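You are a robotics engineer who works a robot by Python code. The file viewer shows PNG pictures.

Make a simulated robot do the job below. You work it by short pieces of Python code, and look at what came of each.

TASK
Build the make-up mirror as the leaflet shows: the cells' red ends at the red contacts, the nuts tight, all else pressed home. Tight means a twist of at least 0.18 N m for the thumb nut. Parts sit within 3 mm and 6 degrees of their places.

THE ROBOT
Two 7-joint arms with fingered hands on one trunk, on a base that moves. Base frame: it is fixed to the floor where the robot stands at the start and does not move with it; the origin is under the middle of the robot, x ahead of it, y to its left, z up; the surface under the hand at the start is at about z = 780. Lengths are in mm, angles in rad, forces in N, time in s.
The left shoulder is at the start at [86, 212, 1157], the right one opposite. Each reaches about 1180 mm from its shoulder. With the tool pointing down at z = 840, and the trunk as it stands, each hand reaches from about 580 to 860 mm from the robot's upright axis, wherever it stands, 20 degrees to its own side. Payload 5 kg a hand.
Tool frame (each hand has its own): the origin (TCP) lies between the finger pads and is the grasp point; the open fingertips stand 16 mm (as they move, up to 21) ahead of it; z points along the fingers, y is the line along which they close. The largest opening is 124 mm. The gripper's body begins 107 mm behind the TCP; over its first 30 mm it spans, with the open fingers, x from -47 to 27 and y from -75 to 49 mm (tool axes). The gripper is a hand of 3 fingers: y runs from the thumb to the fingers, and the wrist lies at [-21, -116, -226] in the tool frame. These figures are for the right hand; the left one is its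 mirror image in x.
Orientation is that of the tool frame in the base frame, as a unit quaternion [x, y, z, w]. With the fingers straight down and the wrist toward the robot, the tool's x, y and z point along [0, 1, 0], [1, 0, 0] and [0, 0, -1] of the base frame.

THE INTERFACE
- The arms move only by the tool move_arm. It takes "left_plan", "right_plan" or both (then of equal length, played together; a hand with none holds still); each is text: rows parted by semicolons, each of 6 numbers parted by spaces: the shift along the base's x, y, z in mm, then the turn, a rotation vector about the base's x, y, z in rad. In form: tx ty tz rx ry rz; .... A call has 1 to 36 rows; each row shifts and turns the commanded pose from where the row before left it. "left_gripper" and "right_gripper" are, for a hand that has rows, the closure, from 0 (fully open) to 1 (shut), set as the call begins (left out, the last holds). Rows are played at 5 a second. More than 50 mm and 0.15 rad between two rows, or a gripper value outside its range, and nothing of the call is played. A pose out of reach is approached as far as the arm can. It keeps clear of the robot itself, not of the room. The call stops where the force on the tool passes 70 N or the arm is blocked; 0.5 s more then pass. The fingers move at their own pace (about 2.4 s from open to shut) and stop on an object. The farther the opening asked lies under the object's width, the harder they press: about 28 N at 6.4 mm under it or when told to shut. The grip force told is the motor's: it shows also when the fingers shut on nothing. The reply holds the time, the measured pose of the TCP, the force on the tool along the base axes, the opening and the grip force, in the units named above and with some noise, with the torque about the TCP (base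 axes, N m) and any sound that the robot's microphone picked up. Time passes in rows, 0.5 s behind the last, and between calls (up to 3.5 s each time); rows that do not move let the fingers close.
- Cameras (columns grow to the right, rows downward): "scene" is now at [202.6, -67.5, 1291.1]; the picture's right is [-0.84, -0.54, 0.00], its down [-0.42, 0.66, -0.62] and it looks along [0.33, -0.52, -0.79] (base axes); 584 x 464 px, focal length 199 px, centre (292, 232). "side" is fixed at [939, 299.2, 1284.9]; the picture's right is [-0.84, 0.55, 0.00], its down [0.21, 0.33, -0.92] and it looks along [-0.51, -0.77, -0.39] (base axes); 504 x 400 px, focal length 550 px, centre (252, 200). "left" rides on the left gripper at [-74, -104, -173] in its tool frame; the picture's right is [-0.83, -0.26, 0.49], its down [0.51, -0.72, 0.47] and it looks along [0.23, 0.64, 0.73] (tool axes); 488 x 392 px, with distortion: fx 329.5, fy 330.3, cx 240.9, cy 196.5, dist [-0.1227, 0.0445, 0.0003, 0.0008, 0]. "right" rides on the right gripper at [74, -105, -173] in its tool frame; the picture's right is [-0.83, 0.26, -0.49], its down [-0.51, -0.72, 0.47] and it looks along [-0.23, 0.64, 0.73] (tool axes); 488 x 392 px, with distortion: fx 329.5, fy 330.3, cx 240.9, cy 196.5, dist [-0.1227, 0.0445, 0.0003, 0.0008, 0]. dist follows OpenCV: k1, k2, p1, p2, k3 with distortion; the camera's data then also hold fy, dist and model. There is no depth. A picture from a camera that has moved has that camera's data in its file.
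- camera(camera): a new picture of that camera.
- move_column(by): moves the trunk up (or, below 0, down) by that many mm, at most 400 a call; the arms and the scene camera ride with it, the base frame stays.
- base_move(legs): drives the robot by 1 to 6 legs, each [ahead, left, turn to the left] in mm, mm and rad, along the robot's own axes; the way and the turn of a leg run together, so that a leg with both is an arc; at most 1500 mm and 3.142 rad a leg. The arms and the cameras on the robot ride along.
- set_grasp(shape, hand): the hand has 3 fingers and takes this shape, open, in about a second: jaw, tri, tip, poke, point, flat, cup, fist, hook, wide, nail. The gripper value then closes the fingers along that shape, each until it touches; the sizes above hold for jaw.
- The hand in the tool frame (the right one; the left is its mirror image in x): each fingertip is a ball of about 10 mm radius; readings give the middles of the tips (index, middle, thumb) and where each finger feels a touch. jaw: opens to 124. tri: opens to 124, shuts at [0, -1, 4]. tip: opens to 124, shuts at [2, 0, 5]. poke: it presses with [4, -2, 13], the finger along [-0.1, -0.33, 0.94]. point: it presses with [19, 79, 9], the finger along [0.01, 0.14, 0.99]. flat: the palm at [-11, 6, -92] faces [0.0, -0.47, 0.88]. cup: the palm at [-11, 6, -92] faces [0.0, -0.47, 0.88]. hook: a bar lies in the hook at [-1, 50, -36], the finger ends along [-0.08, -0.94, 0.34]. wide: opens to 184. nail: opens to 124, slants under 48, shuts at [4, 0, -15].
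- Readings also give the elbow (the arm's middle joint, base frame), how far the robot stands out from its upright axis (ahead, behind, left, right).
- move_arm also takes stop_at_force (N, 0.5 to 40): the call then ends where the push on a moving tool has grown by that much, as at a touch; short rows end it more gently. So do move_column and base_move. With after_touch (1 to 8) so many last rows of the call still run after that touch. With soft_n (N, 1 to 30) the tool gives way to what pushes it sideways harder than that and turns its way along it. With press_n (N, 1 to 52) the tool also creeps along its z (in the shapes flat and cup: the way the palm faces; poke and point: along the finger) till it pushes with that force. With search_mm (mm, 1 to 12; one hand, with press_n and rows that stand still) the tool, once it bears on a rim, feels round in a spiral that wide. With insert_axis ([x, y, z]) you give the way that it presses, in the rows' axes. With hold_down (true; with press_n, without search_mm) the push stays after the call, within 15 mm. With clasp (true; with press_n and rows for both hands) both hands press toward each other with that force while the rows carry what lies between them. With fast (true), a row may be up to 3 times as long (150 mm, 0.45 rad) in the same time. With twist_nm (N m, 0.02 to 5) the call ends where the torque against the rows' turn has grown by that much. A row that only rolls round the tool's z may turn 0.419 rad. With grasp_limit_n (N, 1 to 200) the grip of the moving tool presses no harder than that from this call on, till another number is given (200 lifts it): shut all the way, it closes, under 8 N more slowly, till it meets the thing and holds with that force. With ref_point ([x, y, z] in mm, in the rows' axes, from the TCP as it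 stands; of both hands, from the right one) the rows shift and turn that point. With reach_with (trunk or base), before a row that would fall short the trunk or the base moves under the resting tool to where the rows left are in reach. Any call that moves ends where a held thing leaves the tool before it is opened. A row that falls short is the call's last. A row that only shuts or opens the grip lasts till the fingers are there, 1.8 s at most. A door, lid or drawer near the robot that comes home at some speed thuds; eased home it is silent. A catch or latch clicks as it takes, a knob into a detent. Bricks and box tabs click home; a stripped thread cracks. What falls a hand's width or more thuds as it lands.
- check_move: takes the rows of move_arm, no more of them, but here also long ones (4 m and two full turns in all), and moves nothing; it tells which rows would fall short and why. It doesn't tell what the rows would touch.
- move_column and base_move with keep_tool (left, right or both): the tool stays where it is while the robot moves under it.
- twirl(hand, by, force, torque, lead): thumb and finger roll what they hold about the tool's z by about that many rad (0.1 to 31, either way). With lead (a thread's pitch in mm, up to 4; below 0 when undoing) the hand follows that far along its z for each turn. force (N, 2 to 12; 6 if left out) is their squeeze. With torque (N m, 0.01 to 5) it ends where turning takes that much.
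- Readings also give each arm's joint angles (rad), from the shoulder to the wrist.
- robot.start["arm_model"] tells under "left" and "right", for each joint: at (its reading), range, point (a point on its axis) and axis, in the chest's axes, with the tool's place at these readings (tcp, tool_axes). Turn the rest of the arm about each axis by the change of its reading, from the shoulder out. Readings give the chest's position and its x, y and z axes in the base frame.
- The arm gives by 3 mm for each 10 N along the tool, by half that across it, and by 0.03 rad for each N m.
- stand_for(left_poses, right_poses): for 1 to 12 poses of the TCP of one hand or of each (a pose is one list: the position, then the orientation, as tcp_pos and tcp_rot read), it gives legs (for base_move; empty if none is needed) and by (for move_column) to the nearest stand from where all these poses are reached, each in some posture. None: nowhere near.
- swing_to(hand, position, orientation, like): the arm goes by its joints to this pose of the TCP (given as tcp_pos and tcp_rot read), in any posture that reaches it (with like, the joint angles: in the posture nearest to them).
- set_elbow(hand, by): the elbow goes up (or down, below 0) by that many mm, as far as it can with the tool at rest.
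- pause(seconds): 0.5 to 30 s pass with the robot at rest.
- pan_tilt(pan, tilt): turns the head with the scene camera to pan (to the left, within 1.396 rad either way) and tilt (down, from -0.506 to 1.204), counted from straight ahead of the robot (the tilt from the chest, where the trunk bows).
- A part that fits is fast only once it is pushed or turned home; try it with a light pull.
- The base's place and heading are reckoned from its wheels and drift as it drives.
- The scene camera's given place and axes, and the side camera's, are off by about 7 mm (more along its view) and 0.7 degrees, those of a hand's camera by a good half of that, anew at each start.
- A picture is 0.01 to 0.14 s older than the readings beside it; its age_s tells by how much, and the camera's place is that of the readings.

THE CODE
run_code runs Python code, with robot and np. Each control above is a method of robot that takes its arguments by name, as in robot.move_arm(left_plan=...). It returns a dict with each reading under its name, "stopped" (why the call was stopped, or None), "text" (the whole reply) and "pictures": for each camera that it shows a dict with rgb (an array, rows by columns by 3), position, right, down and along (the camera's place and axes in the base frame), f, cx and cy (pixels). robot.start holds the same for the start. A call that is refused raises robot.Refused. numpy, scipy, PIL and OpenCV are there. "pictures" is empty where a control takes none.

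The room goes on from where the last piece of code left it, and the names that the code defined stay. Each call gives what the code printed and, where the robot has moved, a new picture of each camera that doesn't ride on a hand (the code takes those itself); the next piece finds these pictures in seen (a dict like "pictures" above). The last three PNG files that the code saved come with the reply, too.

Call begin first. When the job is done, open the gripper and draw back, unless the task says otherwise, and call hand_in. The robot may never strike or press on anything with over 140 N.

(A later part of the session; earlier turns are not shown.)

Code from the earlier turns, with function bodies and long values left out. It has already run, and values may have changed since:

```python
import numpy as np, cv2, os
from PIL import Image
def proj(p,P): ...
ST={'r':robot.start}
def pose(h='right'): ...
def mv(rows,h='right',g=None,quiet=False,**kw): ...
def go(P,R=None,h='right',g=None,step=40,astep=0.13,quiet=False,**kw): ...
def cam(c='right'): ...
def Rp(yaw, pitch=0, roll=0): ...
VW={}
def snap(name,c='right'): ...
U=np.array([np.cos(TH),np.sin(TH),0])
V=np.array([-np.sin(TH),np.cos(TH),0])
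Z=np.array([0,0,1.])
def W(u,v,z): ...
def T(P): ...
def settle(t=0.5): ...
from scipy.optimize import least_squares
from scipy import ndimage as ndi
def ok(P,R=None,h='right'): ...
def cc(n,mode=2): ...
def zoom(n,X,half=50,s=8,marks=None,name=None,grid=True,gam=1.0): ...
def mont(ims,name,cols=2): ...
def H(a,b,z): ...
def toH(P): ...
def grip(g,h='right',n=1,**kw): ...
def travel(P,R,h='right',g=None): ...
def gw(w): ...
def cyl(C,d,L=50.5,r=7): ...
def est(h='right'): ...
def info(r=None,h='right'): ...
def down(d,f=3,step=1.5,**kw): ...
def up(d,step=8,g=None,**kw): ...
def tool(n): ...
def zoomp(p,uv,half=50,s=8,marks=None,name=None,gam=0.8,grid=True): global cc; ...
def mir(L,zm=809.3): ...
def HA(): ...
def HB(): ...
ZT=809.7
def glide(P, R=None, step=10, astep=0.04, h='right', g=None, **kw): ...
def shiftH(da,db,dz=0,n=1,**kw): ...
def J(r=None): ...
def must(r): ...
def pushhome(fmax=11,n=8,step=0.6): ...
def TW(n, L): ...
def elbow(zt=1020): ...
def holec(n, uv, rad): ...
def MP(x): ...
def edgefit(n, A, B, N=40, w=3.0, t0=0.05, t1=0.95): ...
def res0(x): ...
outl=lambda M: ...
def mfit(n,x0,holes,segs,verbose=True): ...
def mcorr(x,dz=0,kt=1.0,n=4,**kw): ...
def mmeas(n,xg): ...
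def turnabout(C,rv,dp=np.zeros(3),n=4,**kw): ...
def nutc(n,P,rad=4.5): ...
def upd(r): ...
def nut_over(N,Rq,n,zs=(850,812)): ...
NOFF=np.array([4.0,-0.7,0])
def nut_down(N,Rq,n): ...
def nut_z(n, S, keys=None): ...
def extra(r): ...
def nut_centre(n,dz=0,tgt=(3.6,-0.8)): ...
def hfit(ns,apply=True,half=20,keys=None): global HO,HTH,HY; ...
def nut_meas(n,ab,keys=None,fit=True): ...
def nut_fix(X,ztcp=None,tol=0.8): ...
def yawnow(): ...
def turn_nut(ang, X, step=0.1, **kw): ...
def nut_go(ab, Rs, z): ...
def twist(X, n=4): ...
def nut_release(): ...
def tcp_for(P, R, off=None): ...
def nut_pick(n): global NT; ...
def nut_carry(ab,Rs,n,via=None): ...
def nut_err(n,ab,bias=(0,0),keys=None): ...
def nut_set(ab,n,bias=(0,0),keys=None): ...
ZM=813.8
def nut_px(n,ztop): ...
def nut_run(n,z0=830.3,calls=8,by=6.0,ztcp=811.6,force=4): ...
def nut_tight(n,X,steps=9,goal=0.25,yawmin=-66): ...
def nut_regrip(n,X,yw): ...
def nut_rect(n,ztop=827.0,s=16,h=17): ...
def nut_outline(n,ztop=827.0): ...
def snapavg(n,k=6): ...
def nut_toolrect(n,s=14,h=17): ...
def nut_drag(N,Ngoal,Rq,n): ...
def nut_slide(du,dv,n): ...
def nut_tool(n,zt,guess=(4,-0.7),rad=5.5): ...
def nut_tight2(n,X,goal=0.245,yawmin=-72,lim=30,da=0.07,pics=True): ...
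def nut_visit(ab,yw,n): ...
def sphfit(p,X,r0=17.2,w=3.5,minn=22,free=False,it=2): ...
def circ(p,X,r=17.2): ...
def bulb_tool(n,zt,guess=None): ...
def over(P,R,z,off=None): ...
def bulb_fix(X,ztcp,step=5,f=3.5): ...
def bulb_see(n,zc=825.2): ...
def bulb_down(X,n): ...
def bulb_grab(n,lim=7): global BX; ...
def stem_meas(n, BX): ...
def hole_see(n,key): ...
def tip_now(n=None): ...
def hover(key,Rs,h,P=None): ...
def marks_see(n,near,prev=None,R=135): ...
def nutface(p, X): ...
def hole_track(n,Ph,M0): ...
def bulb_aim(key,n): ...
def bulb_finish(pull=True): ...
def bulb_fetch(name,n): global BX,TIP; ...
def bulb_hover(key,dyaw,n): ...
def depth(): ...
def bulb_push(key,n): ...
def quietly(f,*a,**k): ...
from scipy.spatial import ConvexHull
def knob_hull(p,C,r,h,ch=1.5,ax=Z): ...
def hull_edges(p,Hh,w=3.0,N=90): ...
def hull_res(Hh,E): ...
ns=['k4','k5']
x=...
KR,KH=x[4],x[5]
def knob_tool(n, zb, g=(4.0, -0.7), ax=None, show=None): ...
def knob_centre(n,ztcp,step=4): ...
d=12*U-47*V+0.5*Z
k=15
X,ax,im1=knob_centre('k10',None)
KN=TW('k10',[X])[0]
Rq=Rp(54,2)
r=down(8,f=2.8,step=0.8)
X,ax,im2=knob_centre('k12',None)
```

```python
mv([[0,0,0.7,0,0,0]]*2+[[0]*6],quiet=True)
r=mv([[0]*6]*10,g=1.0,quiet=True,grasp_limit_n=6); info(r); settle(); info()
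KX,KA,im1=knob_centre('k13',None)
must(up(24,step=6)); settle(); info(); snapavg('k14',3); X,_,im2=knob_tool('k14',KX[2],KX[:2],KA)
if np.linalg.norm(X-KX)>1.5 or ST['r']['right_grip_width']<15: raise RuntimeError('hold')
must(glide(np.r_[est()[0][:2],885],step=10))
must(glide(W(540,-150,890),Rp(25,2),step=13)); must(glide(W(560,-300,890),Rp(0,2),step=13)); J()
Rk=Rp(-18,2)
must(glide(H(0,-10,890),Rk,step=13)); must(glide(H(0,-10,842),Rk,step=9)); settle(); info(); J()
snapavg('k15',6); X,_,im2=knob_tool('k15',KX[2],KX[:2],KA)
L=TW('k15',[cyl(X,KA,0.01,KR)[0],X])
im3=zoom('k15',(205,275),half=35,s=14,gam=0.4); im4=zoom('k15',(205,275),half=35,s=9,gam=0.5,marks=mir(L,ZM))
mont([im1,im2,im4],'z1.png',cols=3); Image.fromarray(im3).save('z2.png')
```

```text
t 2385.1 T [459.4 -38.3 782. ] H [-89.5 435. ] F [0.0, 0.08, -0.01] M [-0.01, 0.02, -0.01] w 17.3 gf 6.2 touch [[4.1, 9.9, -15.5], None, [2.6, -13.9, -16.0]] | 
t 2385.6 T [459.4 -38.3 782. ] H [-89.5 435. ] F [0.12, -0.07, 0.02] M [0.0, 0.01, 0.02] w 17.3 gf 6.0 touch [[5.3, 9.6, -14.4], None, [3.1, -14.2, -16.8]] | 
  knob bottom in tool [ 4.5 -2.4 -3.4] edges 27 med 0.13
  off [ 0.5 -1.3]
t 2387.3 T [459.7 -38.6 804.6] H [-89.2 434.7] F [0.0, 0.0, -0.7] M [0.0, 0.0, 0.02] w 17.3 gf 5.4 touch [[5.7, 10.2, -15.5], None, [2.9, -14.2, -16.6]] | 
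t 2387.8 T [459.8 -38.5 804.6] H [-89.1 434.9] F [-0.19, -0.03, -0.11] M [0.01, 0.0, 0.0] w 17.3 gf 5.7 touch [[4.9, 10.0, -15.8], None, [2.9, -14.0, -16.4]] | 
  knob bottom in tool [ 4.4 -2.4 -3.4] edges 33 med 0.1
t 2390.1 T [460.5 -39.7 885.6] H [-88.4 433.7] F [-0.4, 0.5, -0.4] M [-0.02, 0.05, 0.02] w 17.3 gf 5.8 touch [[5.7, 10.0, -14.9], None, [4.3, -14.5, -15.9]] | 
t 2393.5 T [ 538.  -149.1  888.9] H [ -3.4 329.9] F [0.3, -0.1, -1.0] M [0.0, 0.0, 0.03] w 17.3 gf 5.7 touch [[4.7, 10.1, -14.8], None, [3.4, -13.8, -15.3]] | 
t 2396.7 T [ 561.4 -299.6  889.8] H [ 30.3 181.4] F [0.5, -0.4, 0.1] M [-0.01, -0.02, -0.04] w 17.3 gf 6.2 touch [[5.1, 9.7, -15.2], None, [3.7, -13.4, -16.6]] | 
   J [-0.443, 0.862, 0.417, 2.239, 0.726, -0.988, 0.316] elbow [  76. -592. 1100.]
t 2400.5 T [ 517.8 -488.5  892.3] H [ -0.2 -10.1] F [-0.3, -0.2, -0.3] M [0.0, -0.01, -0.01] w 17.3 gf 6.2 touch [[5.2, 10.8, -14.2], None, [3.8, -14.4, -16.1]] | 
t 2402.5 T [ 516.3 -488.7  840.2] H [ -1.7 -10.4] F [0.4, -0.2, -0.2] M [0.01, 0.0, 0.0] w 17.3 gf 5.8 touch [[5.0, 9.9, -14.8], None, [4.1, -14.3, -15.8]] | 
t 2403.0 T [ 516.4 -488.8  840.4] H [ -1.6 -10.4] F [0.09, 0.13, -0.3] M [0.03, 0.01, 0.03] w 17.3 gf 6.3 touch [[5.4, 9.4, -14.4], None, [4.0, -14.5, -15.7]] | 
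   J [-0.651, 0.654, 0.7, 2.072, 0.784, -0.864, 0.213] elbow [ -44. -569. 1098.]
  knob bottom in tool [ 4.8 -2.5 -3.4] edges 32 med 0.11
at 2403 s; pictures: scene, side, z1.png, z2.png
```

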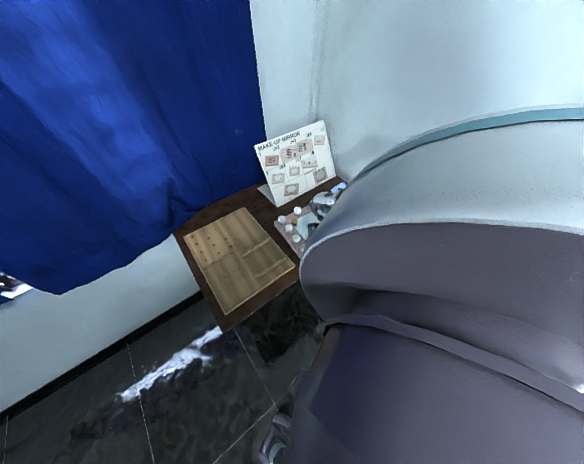

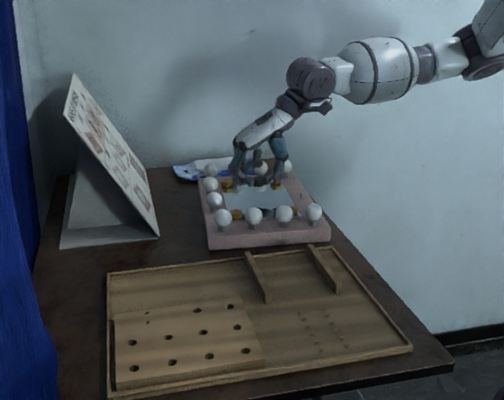

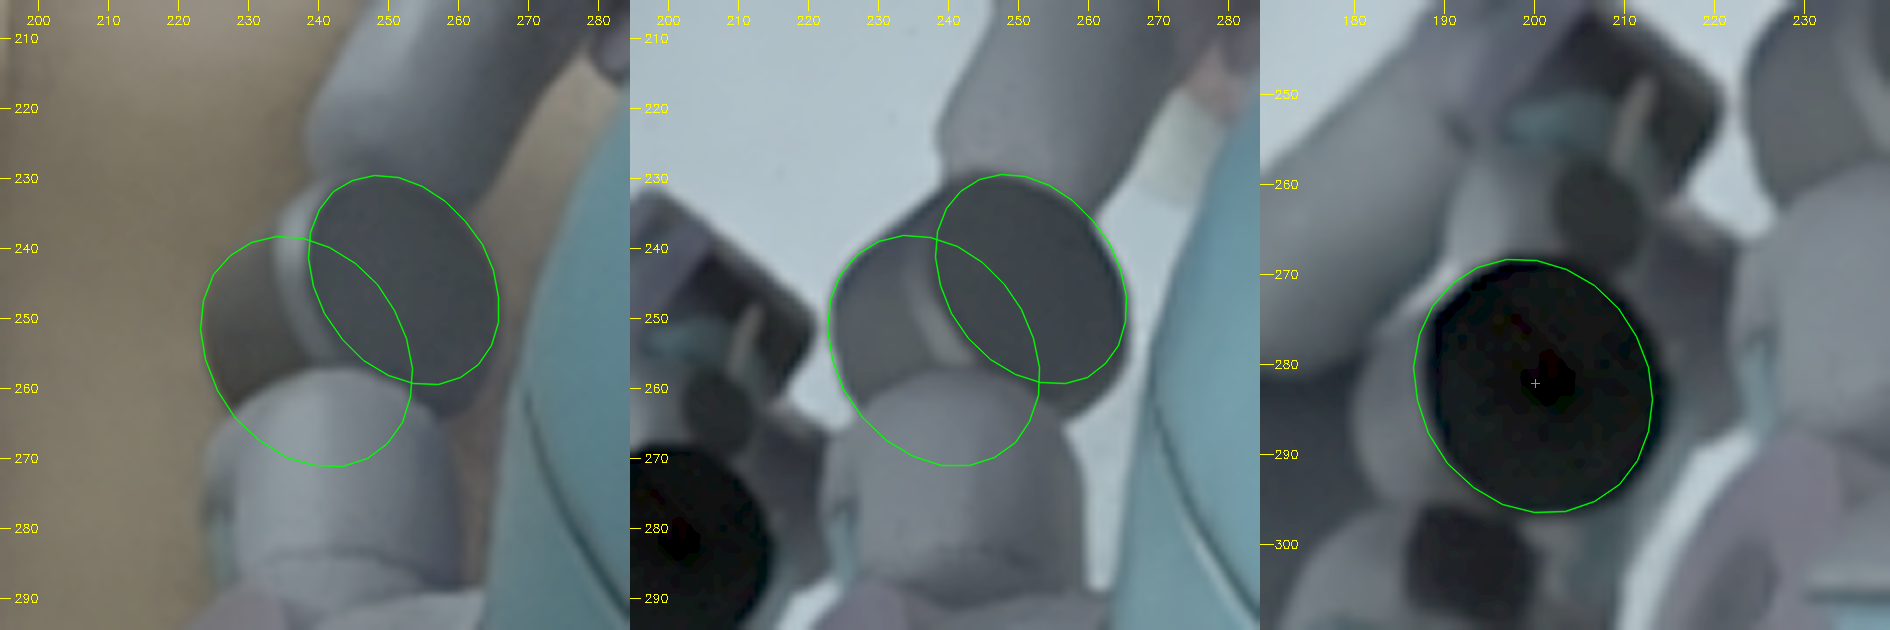

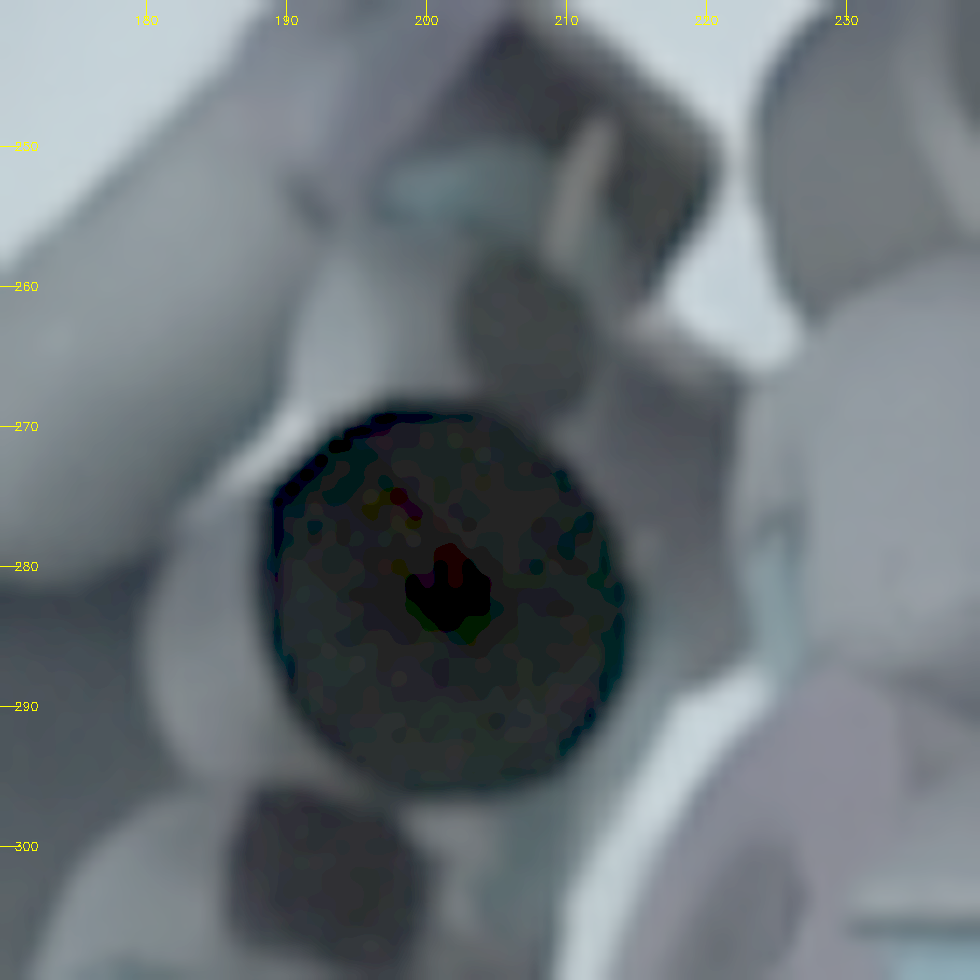

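```python
import inspect
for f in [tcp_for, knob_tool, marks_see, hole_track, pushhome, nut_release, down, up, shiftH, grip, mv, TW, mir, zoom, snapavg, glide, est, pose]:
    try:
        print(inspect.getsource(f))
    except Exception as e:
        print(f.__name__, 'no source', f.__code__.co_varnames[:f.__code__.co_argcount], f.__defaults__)
print(KX,KA,KR,KH)
print(pose())
p=snap('right') if True else None
print(type(p))
```

```text
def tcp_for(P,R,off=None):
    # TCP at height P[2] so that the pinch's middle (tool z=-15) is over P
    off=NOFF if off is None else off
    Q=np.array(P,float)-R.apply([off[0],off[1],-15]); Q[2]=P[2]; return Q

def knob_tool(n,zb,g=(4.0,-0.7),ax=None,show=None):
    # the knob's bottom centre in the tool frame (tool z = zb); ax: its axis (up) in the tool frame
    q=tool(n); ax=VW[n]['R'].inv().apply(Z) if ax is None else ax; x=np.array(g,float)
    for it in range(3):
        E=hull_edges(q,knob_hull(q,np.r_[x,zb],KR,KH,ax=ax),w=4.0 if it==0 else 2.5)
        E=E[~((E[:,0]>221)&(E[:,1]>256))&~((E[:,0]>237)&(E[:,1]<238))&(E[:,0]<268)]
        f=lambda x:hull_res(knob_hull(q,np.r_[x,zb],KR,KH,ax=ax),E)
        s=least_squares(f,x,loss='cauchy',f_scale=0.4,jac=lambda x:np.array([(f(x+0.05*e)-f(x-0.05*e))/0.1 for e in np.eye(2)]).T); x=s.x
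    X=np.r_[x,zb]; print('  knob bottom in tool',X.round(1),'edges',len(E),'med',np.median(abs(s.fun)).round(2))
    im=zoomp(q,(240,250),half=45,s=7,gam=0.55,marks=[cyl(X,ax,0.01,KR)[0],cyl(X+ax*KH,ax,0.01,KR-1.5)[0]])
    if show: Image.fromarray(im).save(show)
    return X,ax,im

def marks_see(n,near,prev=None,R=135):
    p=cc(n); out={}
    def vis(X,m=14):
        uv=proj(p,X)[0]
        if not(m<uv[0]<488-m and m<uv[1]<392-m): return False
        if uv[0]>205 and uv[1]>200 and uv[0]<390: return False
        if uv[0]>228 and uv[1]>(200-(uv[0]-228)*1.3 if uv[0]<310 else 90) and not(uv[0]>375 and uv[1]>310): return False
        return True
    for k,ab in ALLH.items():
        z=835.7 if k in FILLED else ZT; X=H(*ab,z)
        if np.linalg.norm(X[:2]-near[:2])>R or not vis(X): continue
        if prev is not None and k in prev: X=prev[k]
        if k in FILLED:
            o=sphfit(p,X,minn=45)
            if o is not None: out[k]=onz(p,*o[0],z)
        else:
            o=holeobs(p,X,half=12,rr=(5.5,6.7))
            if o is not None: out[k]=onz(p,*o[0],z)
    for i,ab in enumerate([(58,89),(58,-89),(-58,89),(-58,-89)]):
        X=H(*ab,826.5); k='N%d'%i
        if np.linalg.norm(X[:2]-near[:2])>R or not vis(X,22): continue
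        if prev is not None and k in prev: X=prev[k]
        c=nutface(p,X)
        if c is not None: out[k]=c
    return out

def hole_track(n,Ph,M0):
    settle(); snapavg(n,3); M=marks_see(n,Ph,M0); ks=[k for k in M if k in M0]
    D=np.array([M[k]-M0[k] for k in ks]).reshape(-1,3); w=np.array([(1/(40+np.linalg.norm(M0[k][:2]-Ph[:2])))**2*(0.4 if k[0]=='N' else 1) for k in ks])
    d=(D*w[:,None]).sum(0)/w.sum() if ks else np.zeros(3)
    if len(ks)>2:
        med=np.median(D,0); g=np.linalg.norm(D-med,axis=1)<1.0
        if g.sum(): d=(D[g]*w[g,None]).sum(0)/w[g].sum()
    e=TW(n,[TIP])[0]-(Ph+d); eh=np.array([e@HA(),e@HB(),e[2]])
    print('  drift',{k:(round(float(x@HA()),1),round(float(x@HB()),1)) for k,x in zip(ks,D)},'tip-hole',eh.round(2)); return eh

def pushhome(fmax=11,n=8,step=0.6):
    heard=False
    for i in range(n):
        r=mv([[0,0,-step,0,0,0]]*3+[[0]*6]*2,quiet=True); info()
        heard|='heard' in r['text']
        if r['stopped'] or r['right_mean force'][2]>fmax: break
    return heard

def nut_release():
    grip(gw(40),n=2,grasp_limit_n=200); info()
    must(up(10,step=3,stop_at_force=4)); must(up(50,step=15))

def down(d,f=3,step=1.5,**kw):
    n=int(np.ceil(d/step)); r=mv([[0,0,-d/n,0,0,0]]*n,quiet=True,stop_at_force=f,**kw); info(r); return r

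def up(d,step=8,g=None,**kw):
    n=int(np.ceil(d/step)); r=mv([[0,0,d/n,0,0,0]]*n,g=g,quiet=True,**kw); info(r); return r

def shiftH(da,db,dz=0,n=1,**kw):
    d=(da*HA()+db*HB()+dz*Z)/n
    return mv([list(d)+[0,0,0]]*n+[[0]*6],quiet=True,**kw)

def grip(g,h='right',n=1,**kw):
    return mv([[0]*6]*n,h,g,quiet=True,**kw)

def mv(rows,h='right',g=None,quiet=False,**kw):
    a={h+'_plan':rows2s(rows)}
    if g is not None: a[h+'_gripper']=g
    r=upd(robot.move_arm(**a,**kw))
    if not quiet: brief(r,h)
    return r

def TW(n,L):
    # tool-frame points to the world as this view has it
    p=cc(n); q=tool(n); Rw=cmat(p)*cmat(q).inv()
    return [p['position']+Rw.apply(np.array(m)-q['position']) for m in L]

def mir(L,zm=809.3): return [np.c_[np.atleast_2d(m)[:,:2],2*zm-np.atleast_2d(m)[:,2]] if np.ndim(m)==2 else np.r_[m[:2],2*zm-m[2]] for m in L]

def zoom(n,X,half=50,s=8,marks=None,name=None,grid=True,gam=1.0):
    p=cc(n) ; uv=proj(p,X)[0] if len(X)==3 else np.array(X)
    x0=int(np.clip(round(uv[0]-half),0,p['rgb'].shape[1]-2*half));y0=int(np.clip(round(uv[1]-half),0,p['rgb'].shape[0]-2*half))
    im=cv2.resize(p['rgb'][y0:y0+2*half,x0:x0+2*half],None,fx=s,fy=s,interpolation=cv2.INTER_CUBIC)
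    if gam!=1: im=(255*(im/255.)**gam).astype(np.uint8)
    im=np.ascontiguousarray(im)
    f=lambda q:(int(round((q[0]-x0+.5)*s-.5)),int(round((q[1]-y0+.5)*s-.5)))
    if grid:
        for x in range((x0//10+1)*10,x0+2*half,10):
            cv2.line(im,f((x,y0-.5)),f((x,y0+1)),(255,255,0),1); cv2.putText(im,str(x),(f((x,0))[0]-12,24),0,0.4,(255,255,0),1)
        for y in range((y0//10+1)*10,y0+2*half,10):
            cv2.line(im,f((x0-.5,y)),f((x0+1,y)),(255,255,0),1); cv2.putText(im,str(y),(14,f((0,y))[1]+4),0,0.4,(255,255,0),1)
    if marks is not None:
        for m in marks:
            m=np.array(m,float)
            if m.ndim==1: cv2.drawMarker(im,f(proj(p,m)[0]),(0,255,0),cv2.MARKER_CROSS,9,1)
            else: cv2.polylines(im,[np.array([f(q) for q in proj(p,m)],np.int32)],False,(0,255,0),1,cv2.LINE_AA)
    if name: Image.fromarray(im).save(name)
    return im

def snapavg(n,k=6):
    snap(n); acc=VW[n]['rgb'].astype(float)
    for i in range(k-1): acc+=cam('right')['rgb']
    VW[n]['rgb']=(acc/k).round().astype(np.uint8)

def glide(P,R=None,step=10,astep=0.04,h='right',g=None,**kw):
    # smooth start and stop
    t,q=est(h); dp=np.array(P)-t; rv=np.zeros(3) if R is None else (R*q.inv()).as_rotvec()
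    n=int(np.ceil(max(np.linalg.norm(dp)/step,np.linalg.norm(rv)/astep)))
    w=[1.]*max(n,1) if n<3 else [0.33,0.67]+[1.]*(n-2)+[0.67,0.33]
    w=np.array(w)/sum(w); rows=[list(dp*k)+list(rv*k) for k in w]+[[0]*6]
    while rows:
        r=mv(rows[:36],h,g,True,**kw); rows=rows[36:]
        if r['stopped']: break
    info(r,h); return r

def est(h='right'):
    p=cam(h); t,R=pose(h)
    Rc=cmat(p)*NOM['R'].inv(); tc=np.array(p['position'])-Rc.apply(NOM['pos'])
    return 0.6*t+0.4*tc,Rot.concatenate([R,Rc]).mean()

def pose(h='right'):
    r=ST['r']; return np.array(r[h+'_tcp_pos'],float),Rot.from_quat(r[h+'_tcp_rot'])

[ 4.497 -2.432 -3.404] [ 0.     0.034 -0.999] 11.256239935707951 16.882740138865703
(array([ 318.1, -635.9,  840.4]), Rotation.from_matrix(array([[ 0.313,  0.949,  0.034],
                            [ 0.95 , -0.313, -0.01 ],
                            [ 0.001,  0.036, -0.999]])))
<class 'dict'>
at 2403 s; pictures: none, as the robot has not moved
```

```python
snapavg('z1',4)
p=cc('z1')
S=H(-97.5,0,820)
im=zoom('z1',(244,196),half=196,s=2,marks=[S],gam=0.8,name='a.png')
print(proj(p,S), toH(pose()[0]))
c=cam('scene'); Image.fromarray(c['rgb']).resize((1168,928),Image.BICUBIC).save('b.png')
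c=cam('side'); Image.fromarray(c['rgb']).resize((1008,800),Image.BICUBIC).save('c.png')
print([k for k in VW.keys()][-40:])
```

```text
[[147.499 399.031]] [ -1.565 -10.441 840.4  ]
['c6pa', 'c6e', 'c7_', 'c7_g', 'c7_gb', 'c7_h', 'c7_m', 'c7p', 'c7pa', 'c7e', 'c8_', 'c8_g', 'c8_gb', 'c8_h', 'c8_m', 'c8p', 'c8pa', 'c8e', 'c9_', 'c9_g', 'c9_gb', 'c9_h', 'c9_m', 'c9p', 'c9pa', 'c9e', 'k4', 'k5', 'k6', 'k7', 'k8', 'k9', 'k10', 'k11', 'k12', 'k13', 'k14', 'k15', 'right', 'z1']
at 2403 s; pictures: a.png, b.png, c.png
```

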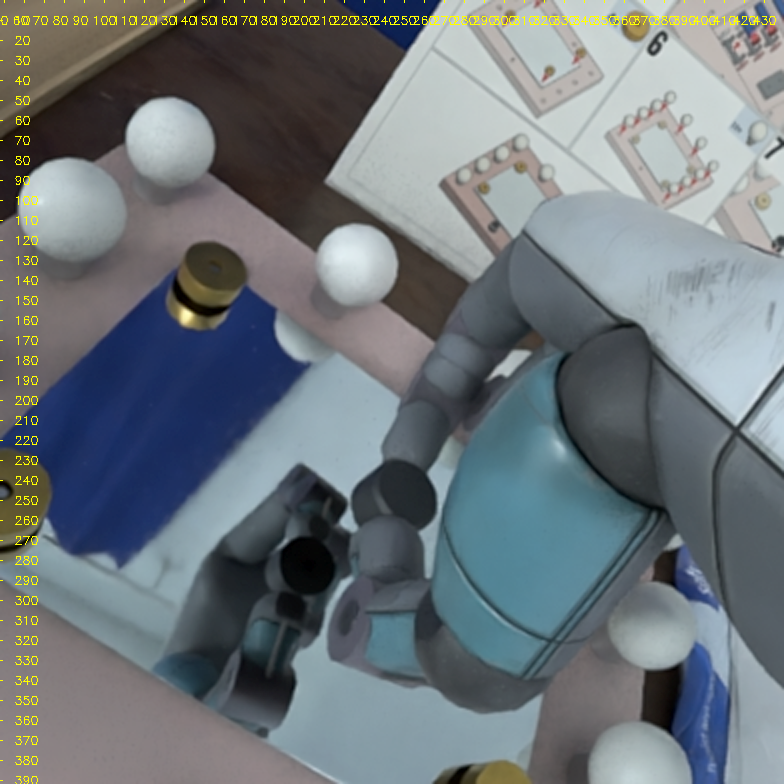

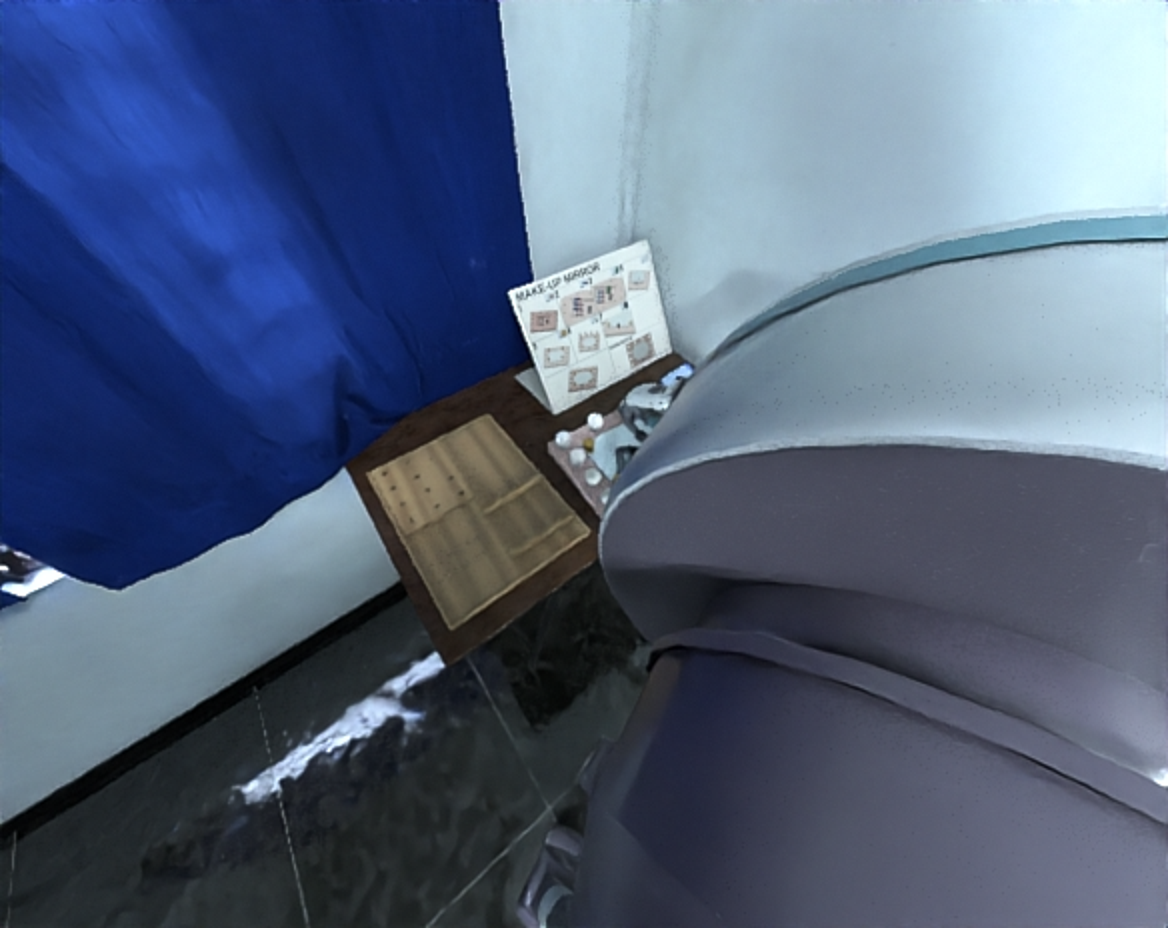

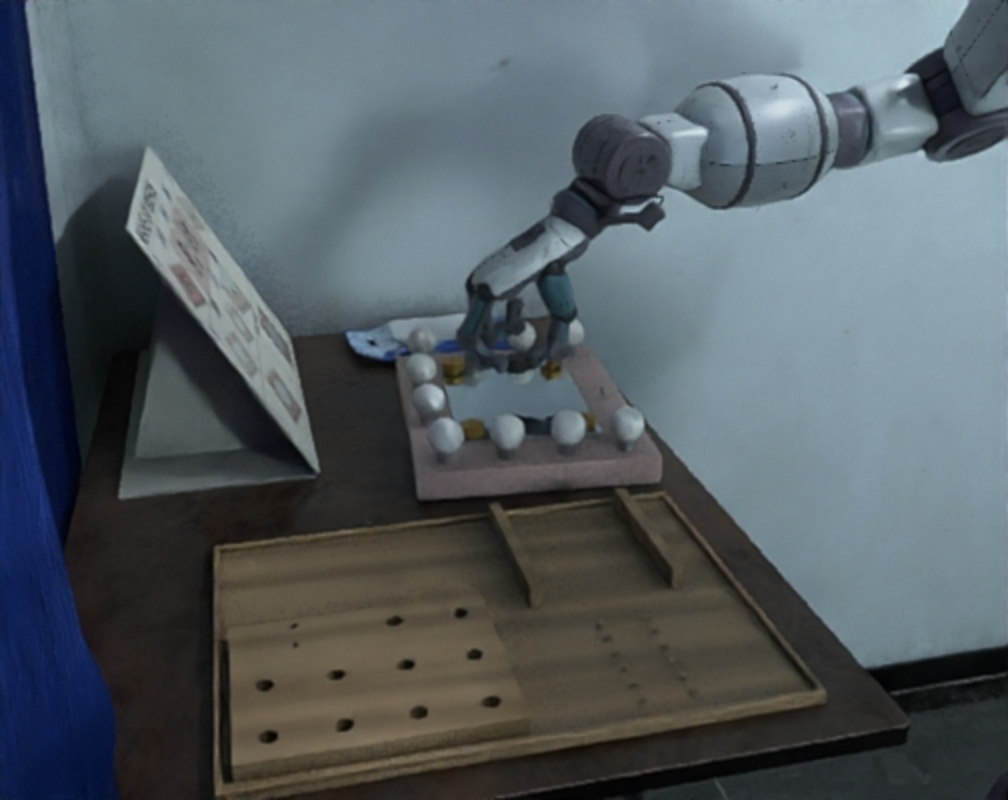

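```python
def ktcp(P,R=None):
    R=Rk if R is None else R
    return np.array(P)-R.apply(KX)
must(up(20,step=5,stop_at_force=5))
Pt=ktcp(H(-97.5,-10,865))
print(toH(Pt))
must(glide(Pt,Rk,step=10,stop_at_force=6))
settle(); snapavg('z2',4)
S0=H(-97.5,0,ZT)
im=zoom('z2',(244,196),half=196,s=2,marks=[S0,H(-97.5,0,821)],gam=0.8,name='a.png')
zoom('z2',H(-97.5,0,815),half=30,s=12,marks=[cyl(S0,Z,0.01,3)[0],cyl(S0+11*Z,Z,0.01,3)[0]],name='b.png')
zoom('z2',H(-97.5,0,815),half=30,s=12,name='c.png');
```

```text
t 2404.2 T [ 517.4 -488.9  859.8] H [ -0.5 -10.5] F [-0.5, 0.1, 1.0] M [0.01, 0.03, -0.02] w 17.3 gf 5.9 touch [[5.1, 10.6, -14.6], None, [4.1, -14.1, -15.4]] | 
[-94.498 -14.208 861.683]
t 2408.4 T [ 424.3 -486.1  862.6] H [-93.6 -14.1] F [0.6, -0.8, 0.2] M [0.04, 0.02, -0.02] w 17.3 gf 5.4 touch [[5.2, 10.3, -15.5], None, [4.1, -13.9, -15.9]] |
at 2409 s; pictures: scene, side, a.png, b.png, c.png
```

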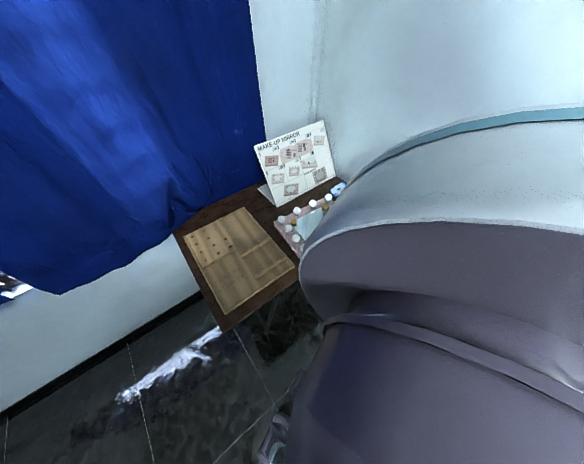

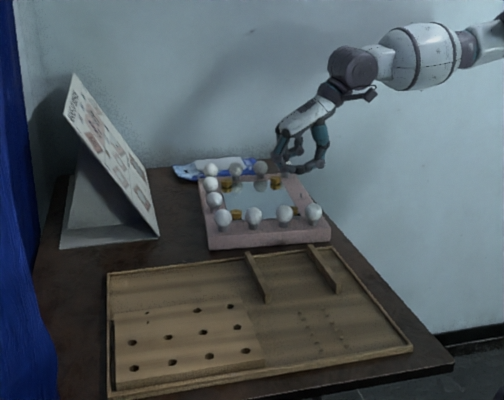

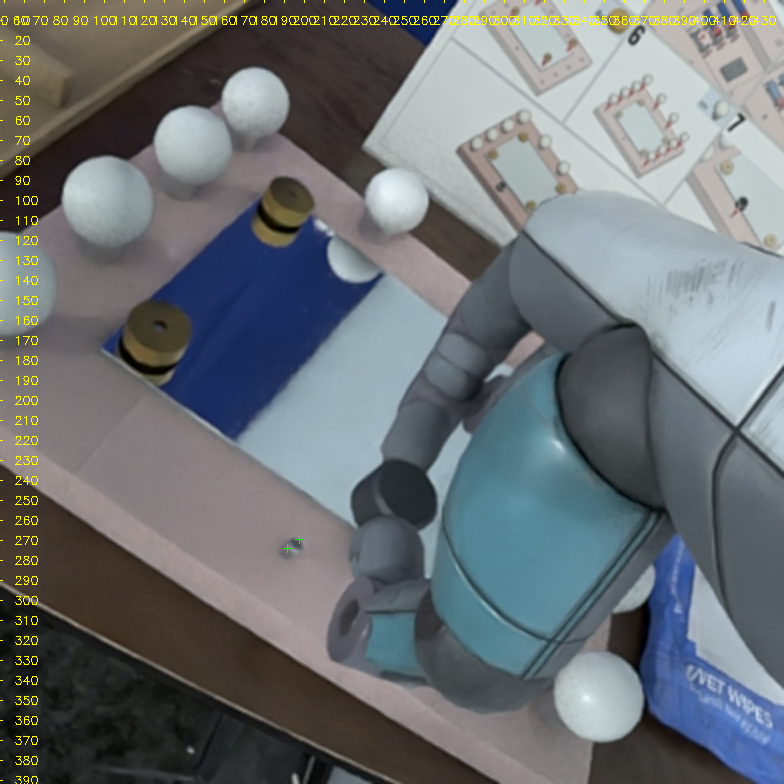

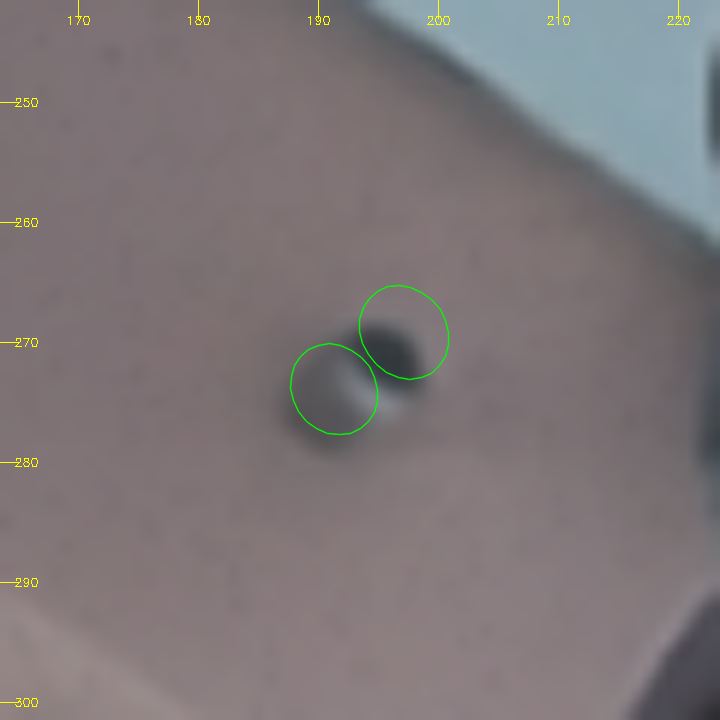

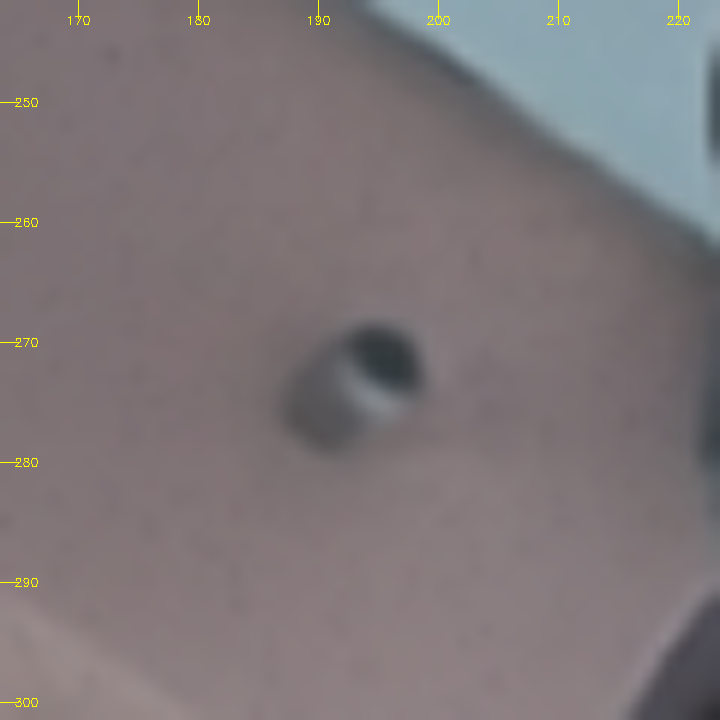

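```python
snapavg('z2',10)
a=zoom('z2',(193,274),half=12,s=30,gam=1.0,grid=False)
a=np.clip((a.astype(float)-40)*2.0,0,255).astype(np.uint8); Image.fromarray(a).save('a.png')
X,ax,im=knob_tool('z2',KX[2],g=KX[:2],ax=KA,show='b.png')
```

```text
  knob bottom in tool [ 4.8 -2.5 -3.4] edges 32 med 0.11
at 2409 s; pictures: a.png, b.png
```

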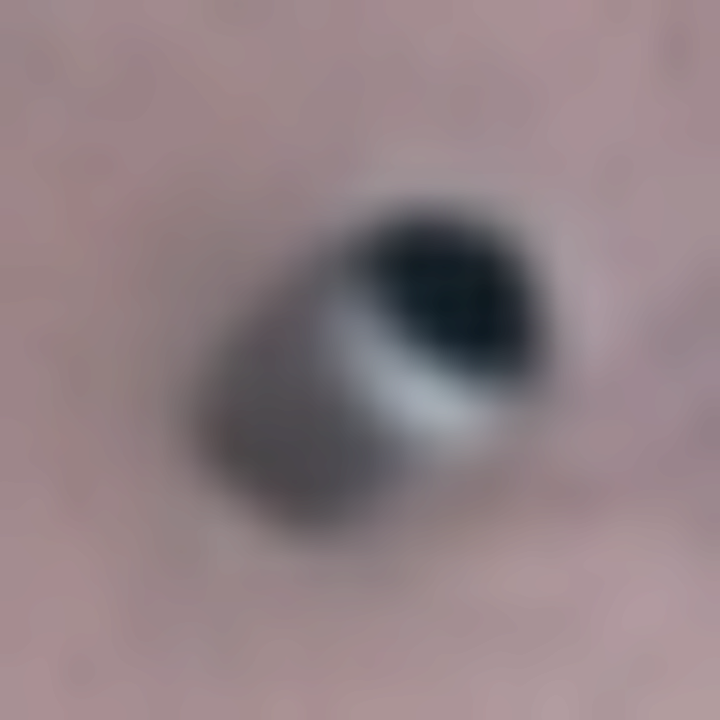

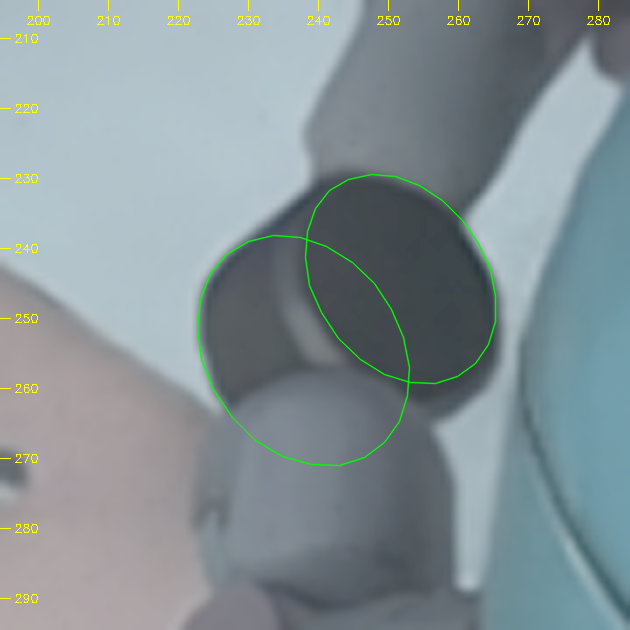

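```python
def shaft_fit(n,g,r=3.0,h=9.0,free=True,name=None,zb=None):
    zb=ZT if zb is None else zb
    p=cc(n); x=np.r_[g[:2],r,h]
    hull=lambda x:knob_hull(p,np.r_[x[:2],zb],x[2],x[3],ch=0.6)
    for it in range(4):
        E=hull_edges(p,hull(x),w=2.5 if it==0 else 1.6,N=50)
        if free: f=lambda y:hull_res(hull(y),E); y0=x
        else: f=lambda y:hull_res(hull(np.r_[y,r,h]),E); y0=x[:2]
        s=least_squares(f,y0,loss='cauchy',f_scale=0.3,jac=lambda y:np.array([(f(y+0.05*e)-f(y-0.05*e))/0.1 for e in np.eye(len(y))]).T)
        x=s.x if free else np.r_[s.x,r,h]
    C=np.r_[x[:2],zb]; print('  shaft H',toH(C).round(2),'r %.2f h %.2f'%(x[2],x[3]),'edges',len(E),'med %.2f'%np.median(abs(s.fun)))
    im=zoom(n,C+4*Z,half=14,s=20,marks=[cyl(C,Z,0.01,x[2])[0],cyl(C+x[3]*Z,Z,0.01,x[2]-0.6)[0]],name=name)
    return C,x[2],x[3],im
C2,r2,h2,im2=shaft_fit('z2',H(-98.7,-0.3,ZT))
M2=marks_see('z2',C2,R=260)
print({k:toH(v).round(1) for k,v in M2.items()})
KX=X.copy(); TIP=KX
print('knob bottom',toH(TW('z2',[KX])[0]))
must(glide(ktcp(H(-98.5,-12,840)),Rk,step=6,stop_at_force=5))
settle(); snapavg('z3',8)
C3,r3,h3,im3=shaft_fit('z3',C2)
M3=marks_see('z3',C3,R=260)
print({k:toH(v).round(1) for k,v in M3.items()})
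print('knob bottom',toH(TW('z3',[KX])[0]))
mont([im2,im3],'b.png',2)
zoom('z3',(244,196),half=196,s=2,gam=0.8,name='a.png');
```

```text
shaft H [-99.14   0.   809.7 ] r 2.82 h 9.12 edges 46 med 0.17
{'L0': array([-90.7, 135.3, 835.7]), 'L1': array([-30.8, 136.4, 835.7]), 'L2': array([ 29.7, 134.8, 835.7]), 'L3': array([ 89.7, 134.4, 835.7]), 'B1': array([ 97. ,  44.3, 835.7]), 'N2': array([-58.5,  89. , 826.5])}
knob bottom [-97.093  -9.961 865.188]
t 2410.7 T [ 422.1 -487.4  836.3] H [-95.8 -15.6] F [0.1, -0.9, 0.8] M [-0.01, -0.01, 0.0] w 17.3 gf 6.0 touch [[5.4, 10.2, -15.3], None, [4.0, -13.7, -16.2]] | 
  shaft H [-97.97   1.06 809.7 ] r 3.32 h 8.20 edges 43 med 0.20
{'L0': array([-89.7, 136.5, 835.7]), 'L1': array([-29.9, 137.7, 835.7]), 'L2': array([ 30.4, 135.9, 835.7]), 'L3': array([ 90.3, 135.4, 835.7]), 'B1': array([ 98.1,  45.3, 835.7]), 'N2': array([-57.5,  90.3, 826.5])}
knob bottom [-98.955 -11.62  839.677]
at 2411 s; pictures: scene, side, b.png, a.png
```

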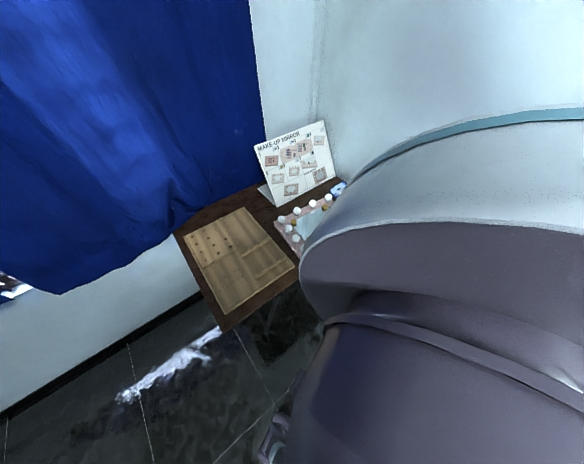

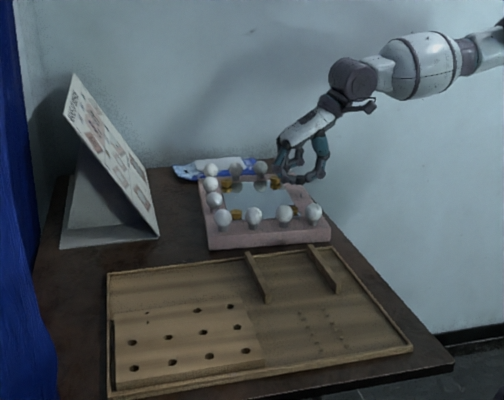

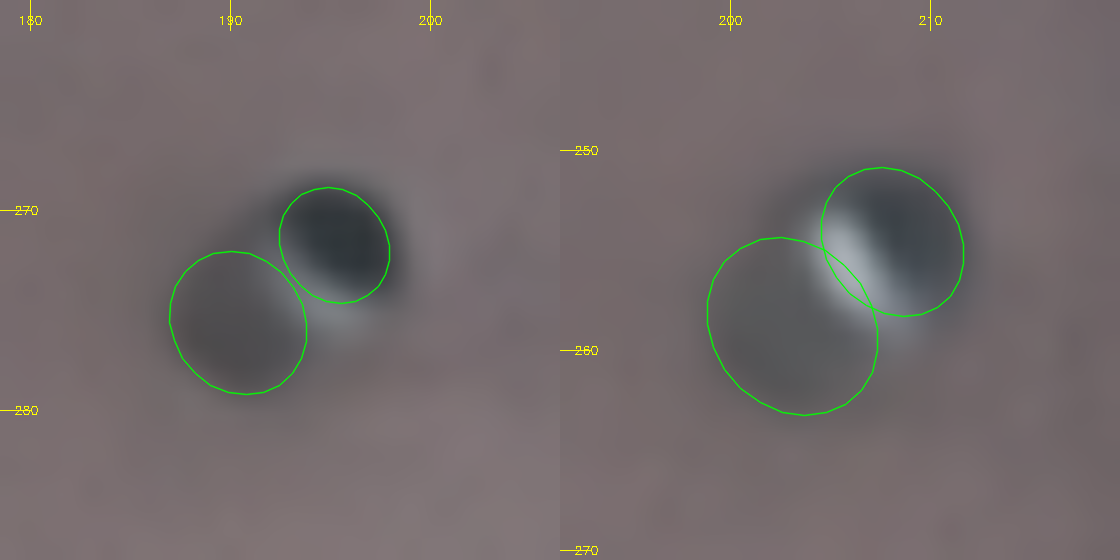

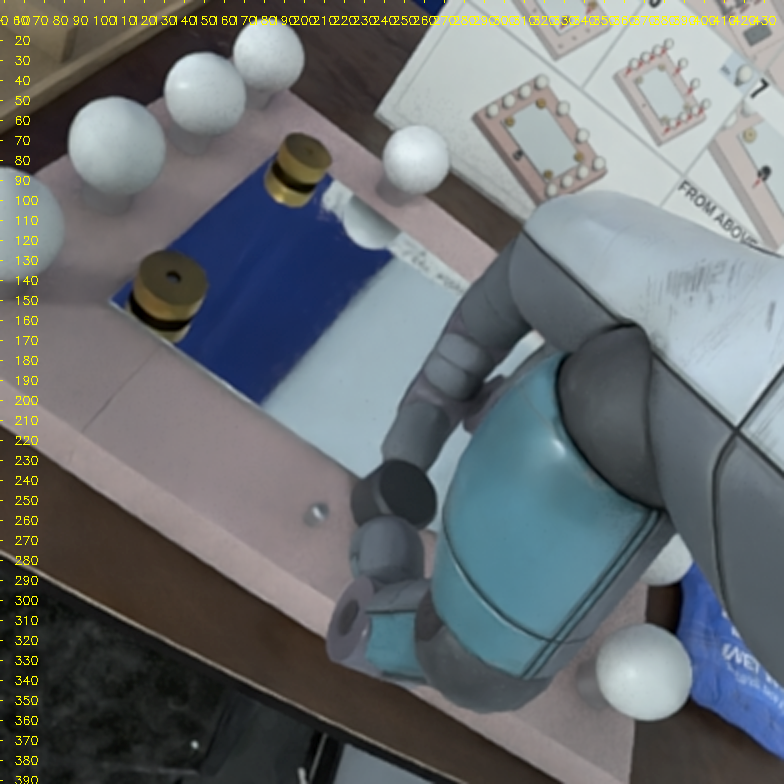

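```python
PS=C3.copy(); M0=dict(M3)
cur=TW('z3',[KX])[0]; d=PS+np.array([0,0,826-ZT])-cur
print(d)
must(shiftH(d@HA(),d@HB(),0,n=3,stop_at_force=4))
must(down(-d[2],f=3.5,step=3))
for it in range(3):
    e=hole_track('z4',PS,M0)
    if np.hypot(e[0],e[1])<0.5: break
    must(shiftH(-e[0]*0.9,-e[1]*0.9,0,n=1,stop_at_force=4))
info()
zoom('z4',(240,250),half=60,s=6,gam=0.7,name='a.png',marks=[cyl(PS,Z,0.01,3)[0],cyl(PS+8.7*Z,Z,0.01,3)[0]])
def sidez(name,k=6,X=None,half=28,s=14):
    c=cam('side'); acc=c['rgb'].astype(float)
    for i in range(k-1): acc+=cam('side')['rgb']
    c=dict(c); c['rgb']=(acc/k).round().astype(np.uint8)
    return zoomp(c,(303,188),half=half,s=s,gam=0.7,name=name)
sidez('b.png');
```

```text
[  6.044  11.185 -13.677]
t 2413.6 T [ 423.7 -476.2  822.9] H [-94.9  -4.3] F [0.1, 0.2, 0.0] M [0.02, 0.02, 0.0] w 17.3 gf 6.0 touch [[5.1, 10.0, -15.3], None, [4.0, -14.6, -15.5]] | 
  drift {'L0': (-1.1, -0.8), 'N2': (-1.0, -0.9)} tip-hole [ 0.72  0.15 16.27]
  drift {'L0': (-1.0, -0.8), 'N2': (-0.9, -1.0)} tip-hole [ 0.67  0.18 16.27]
  drift {'L0': (-0.5, -1.2)} tip-hole [-0.53 -0.03 16.08]
t 2416.9 T [ 423.  -476.2  822.2] H [-95.6  -4.4] F [0.3, 0.2, 0.0] M [0.0, -0.02, -0.05] w 17.3 gf 6.6 touch [[5.2, 10.3, -14.8], None, [4.1, -14.4, -15.7]] |
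at 2417 s; pictures: scene, side, a.png, b.png
```

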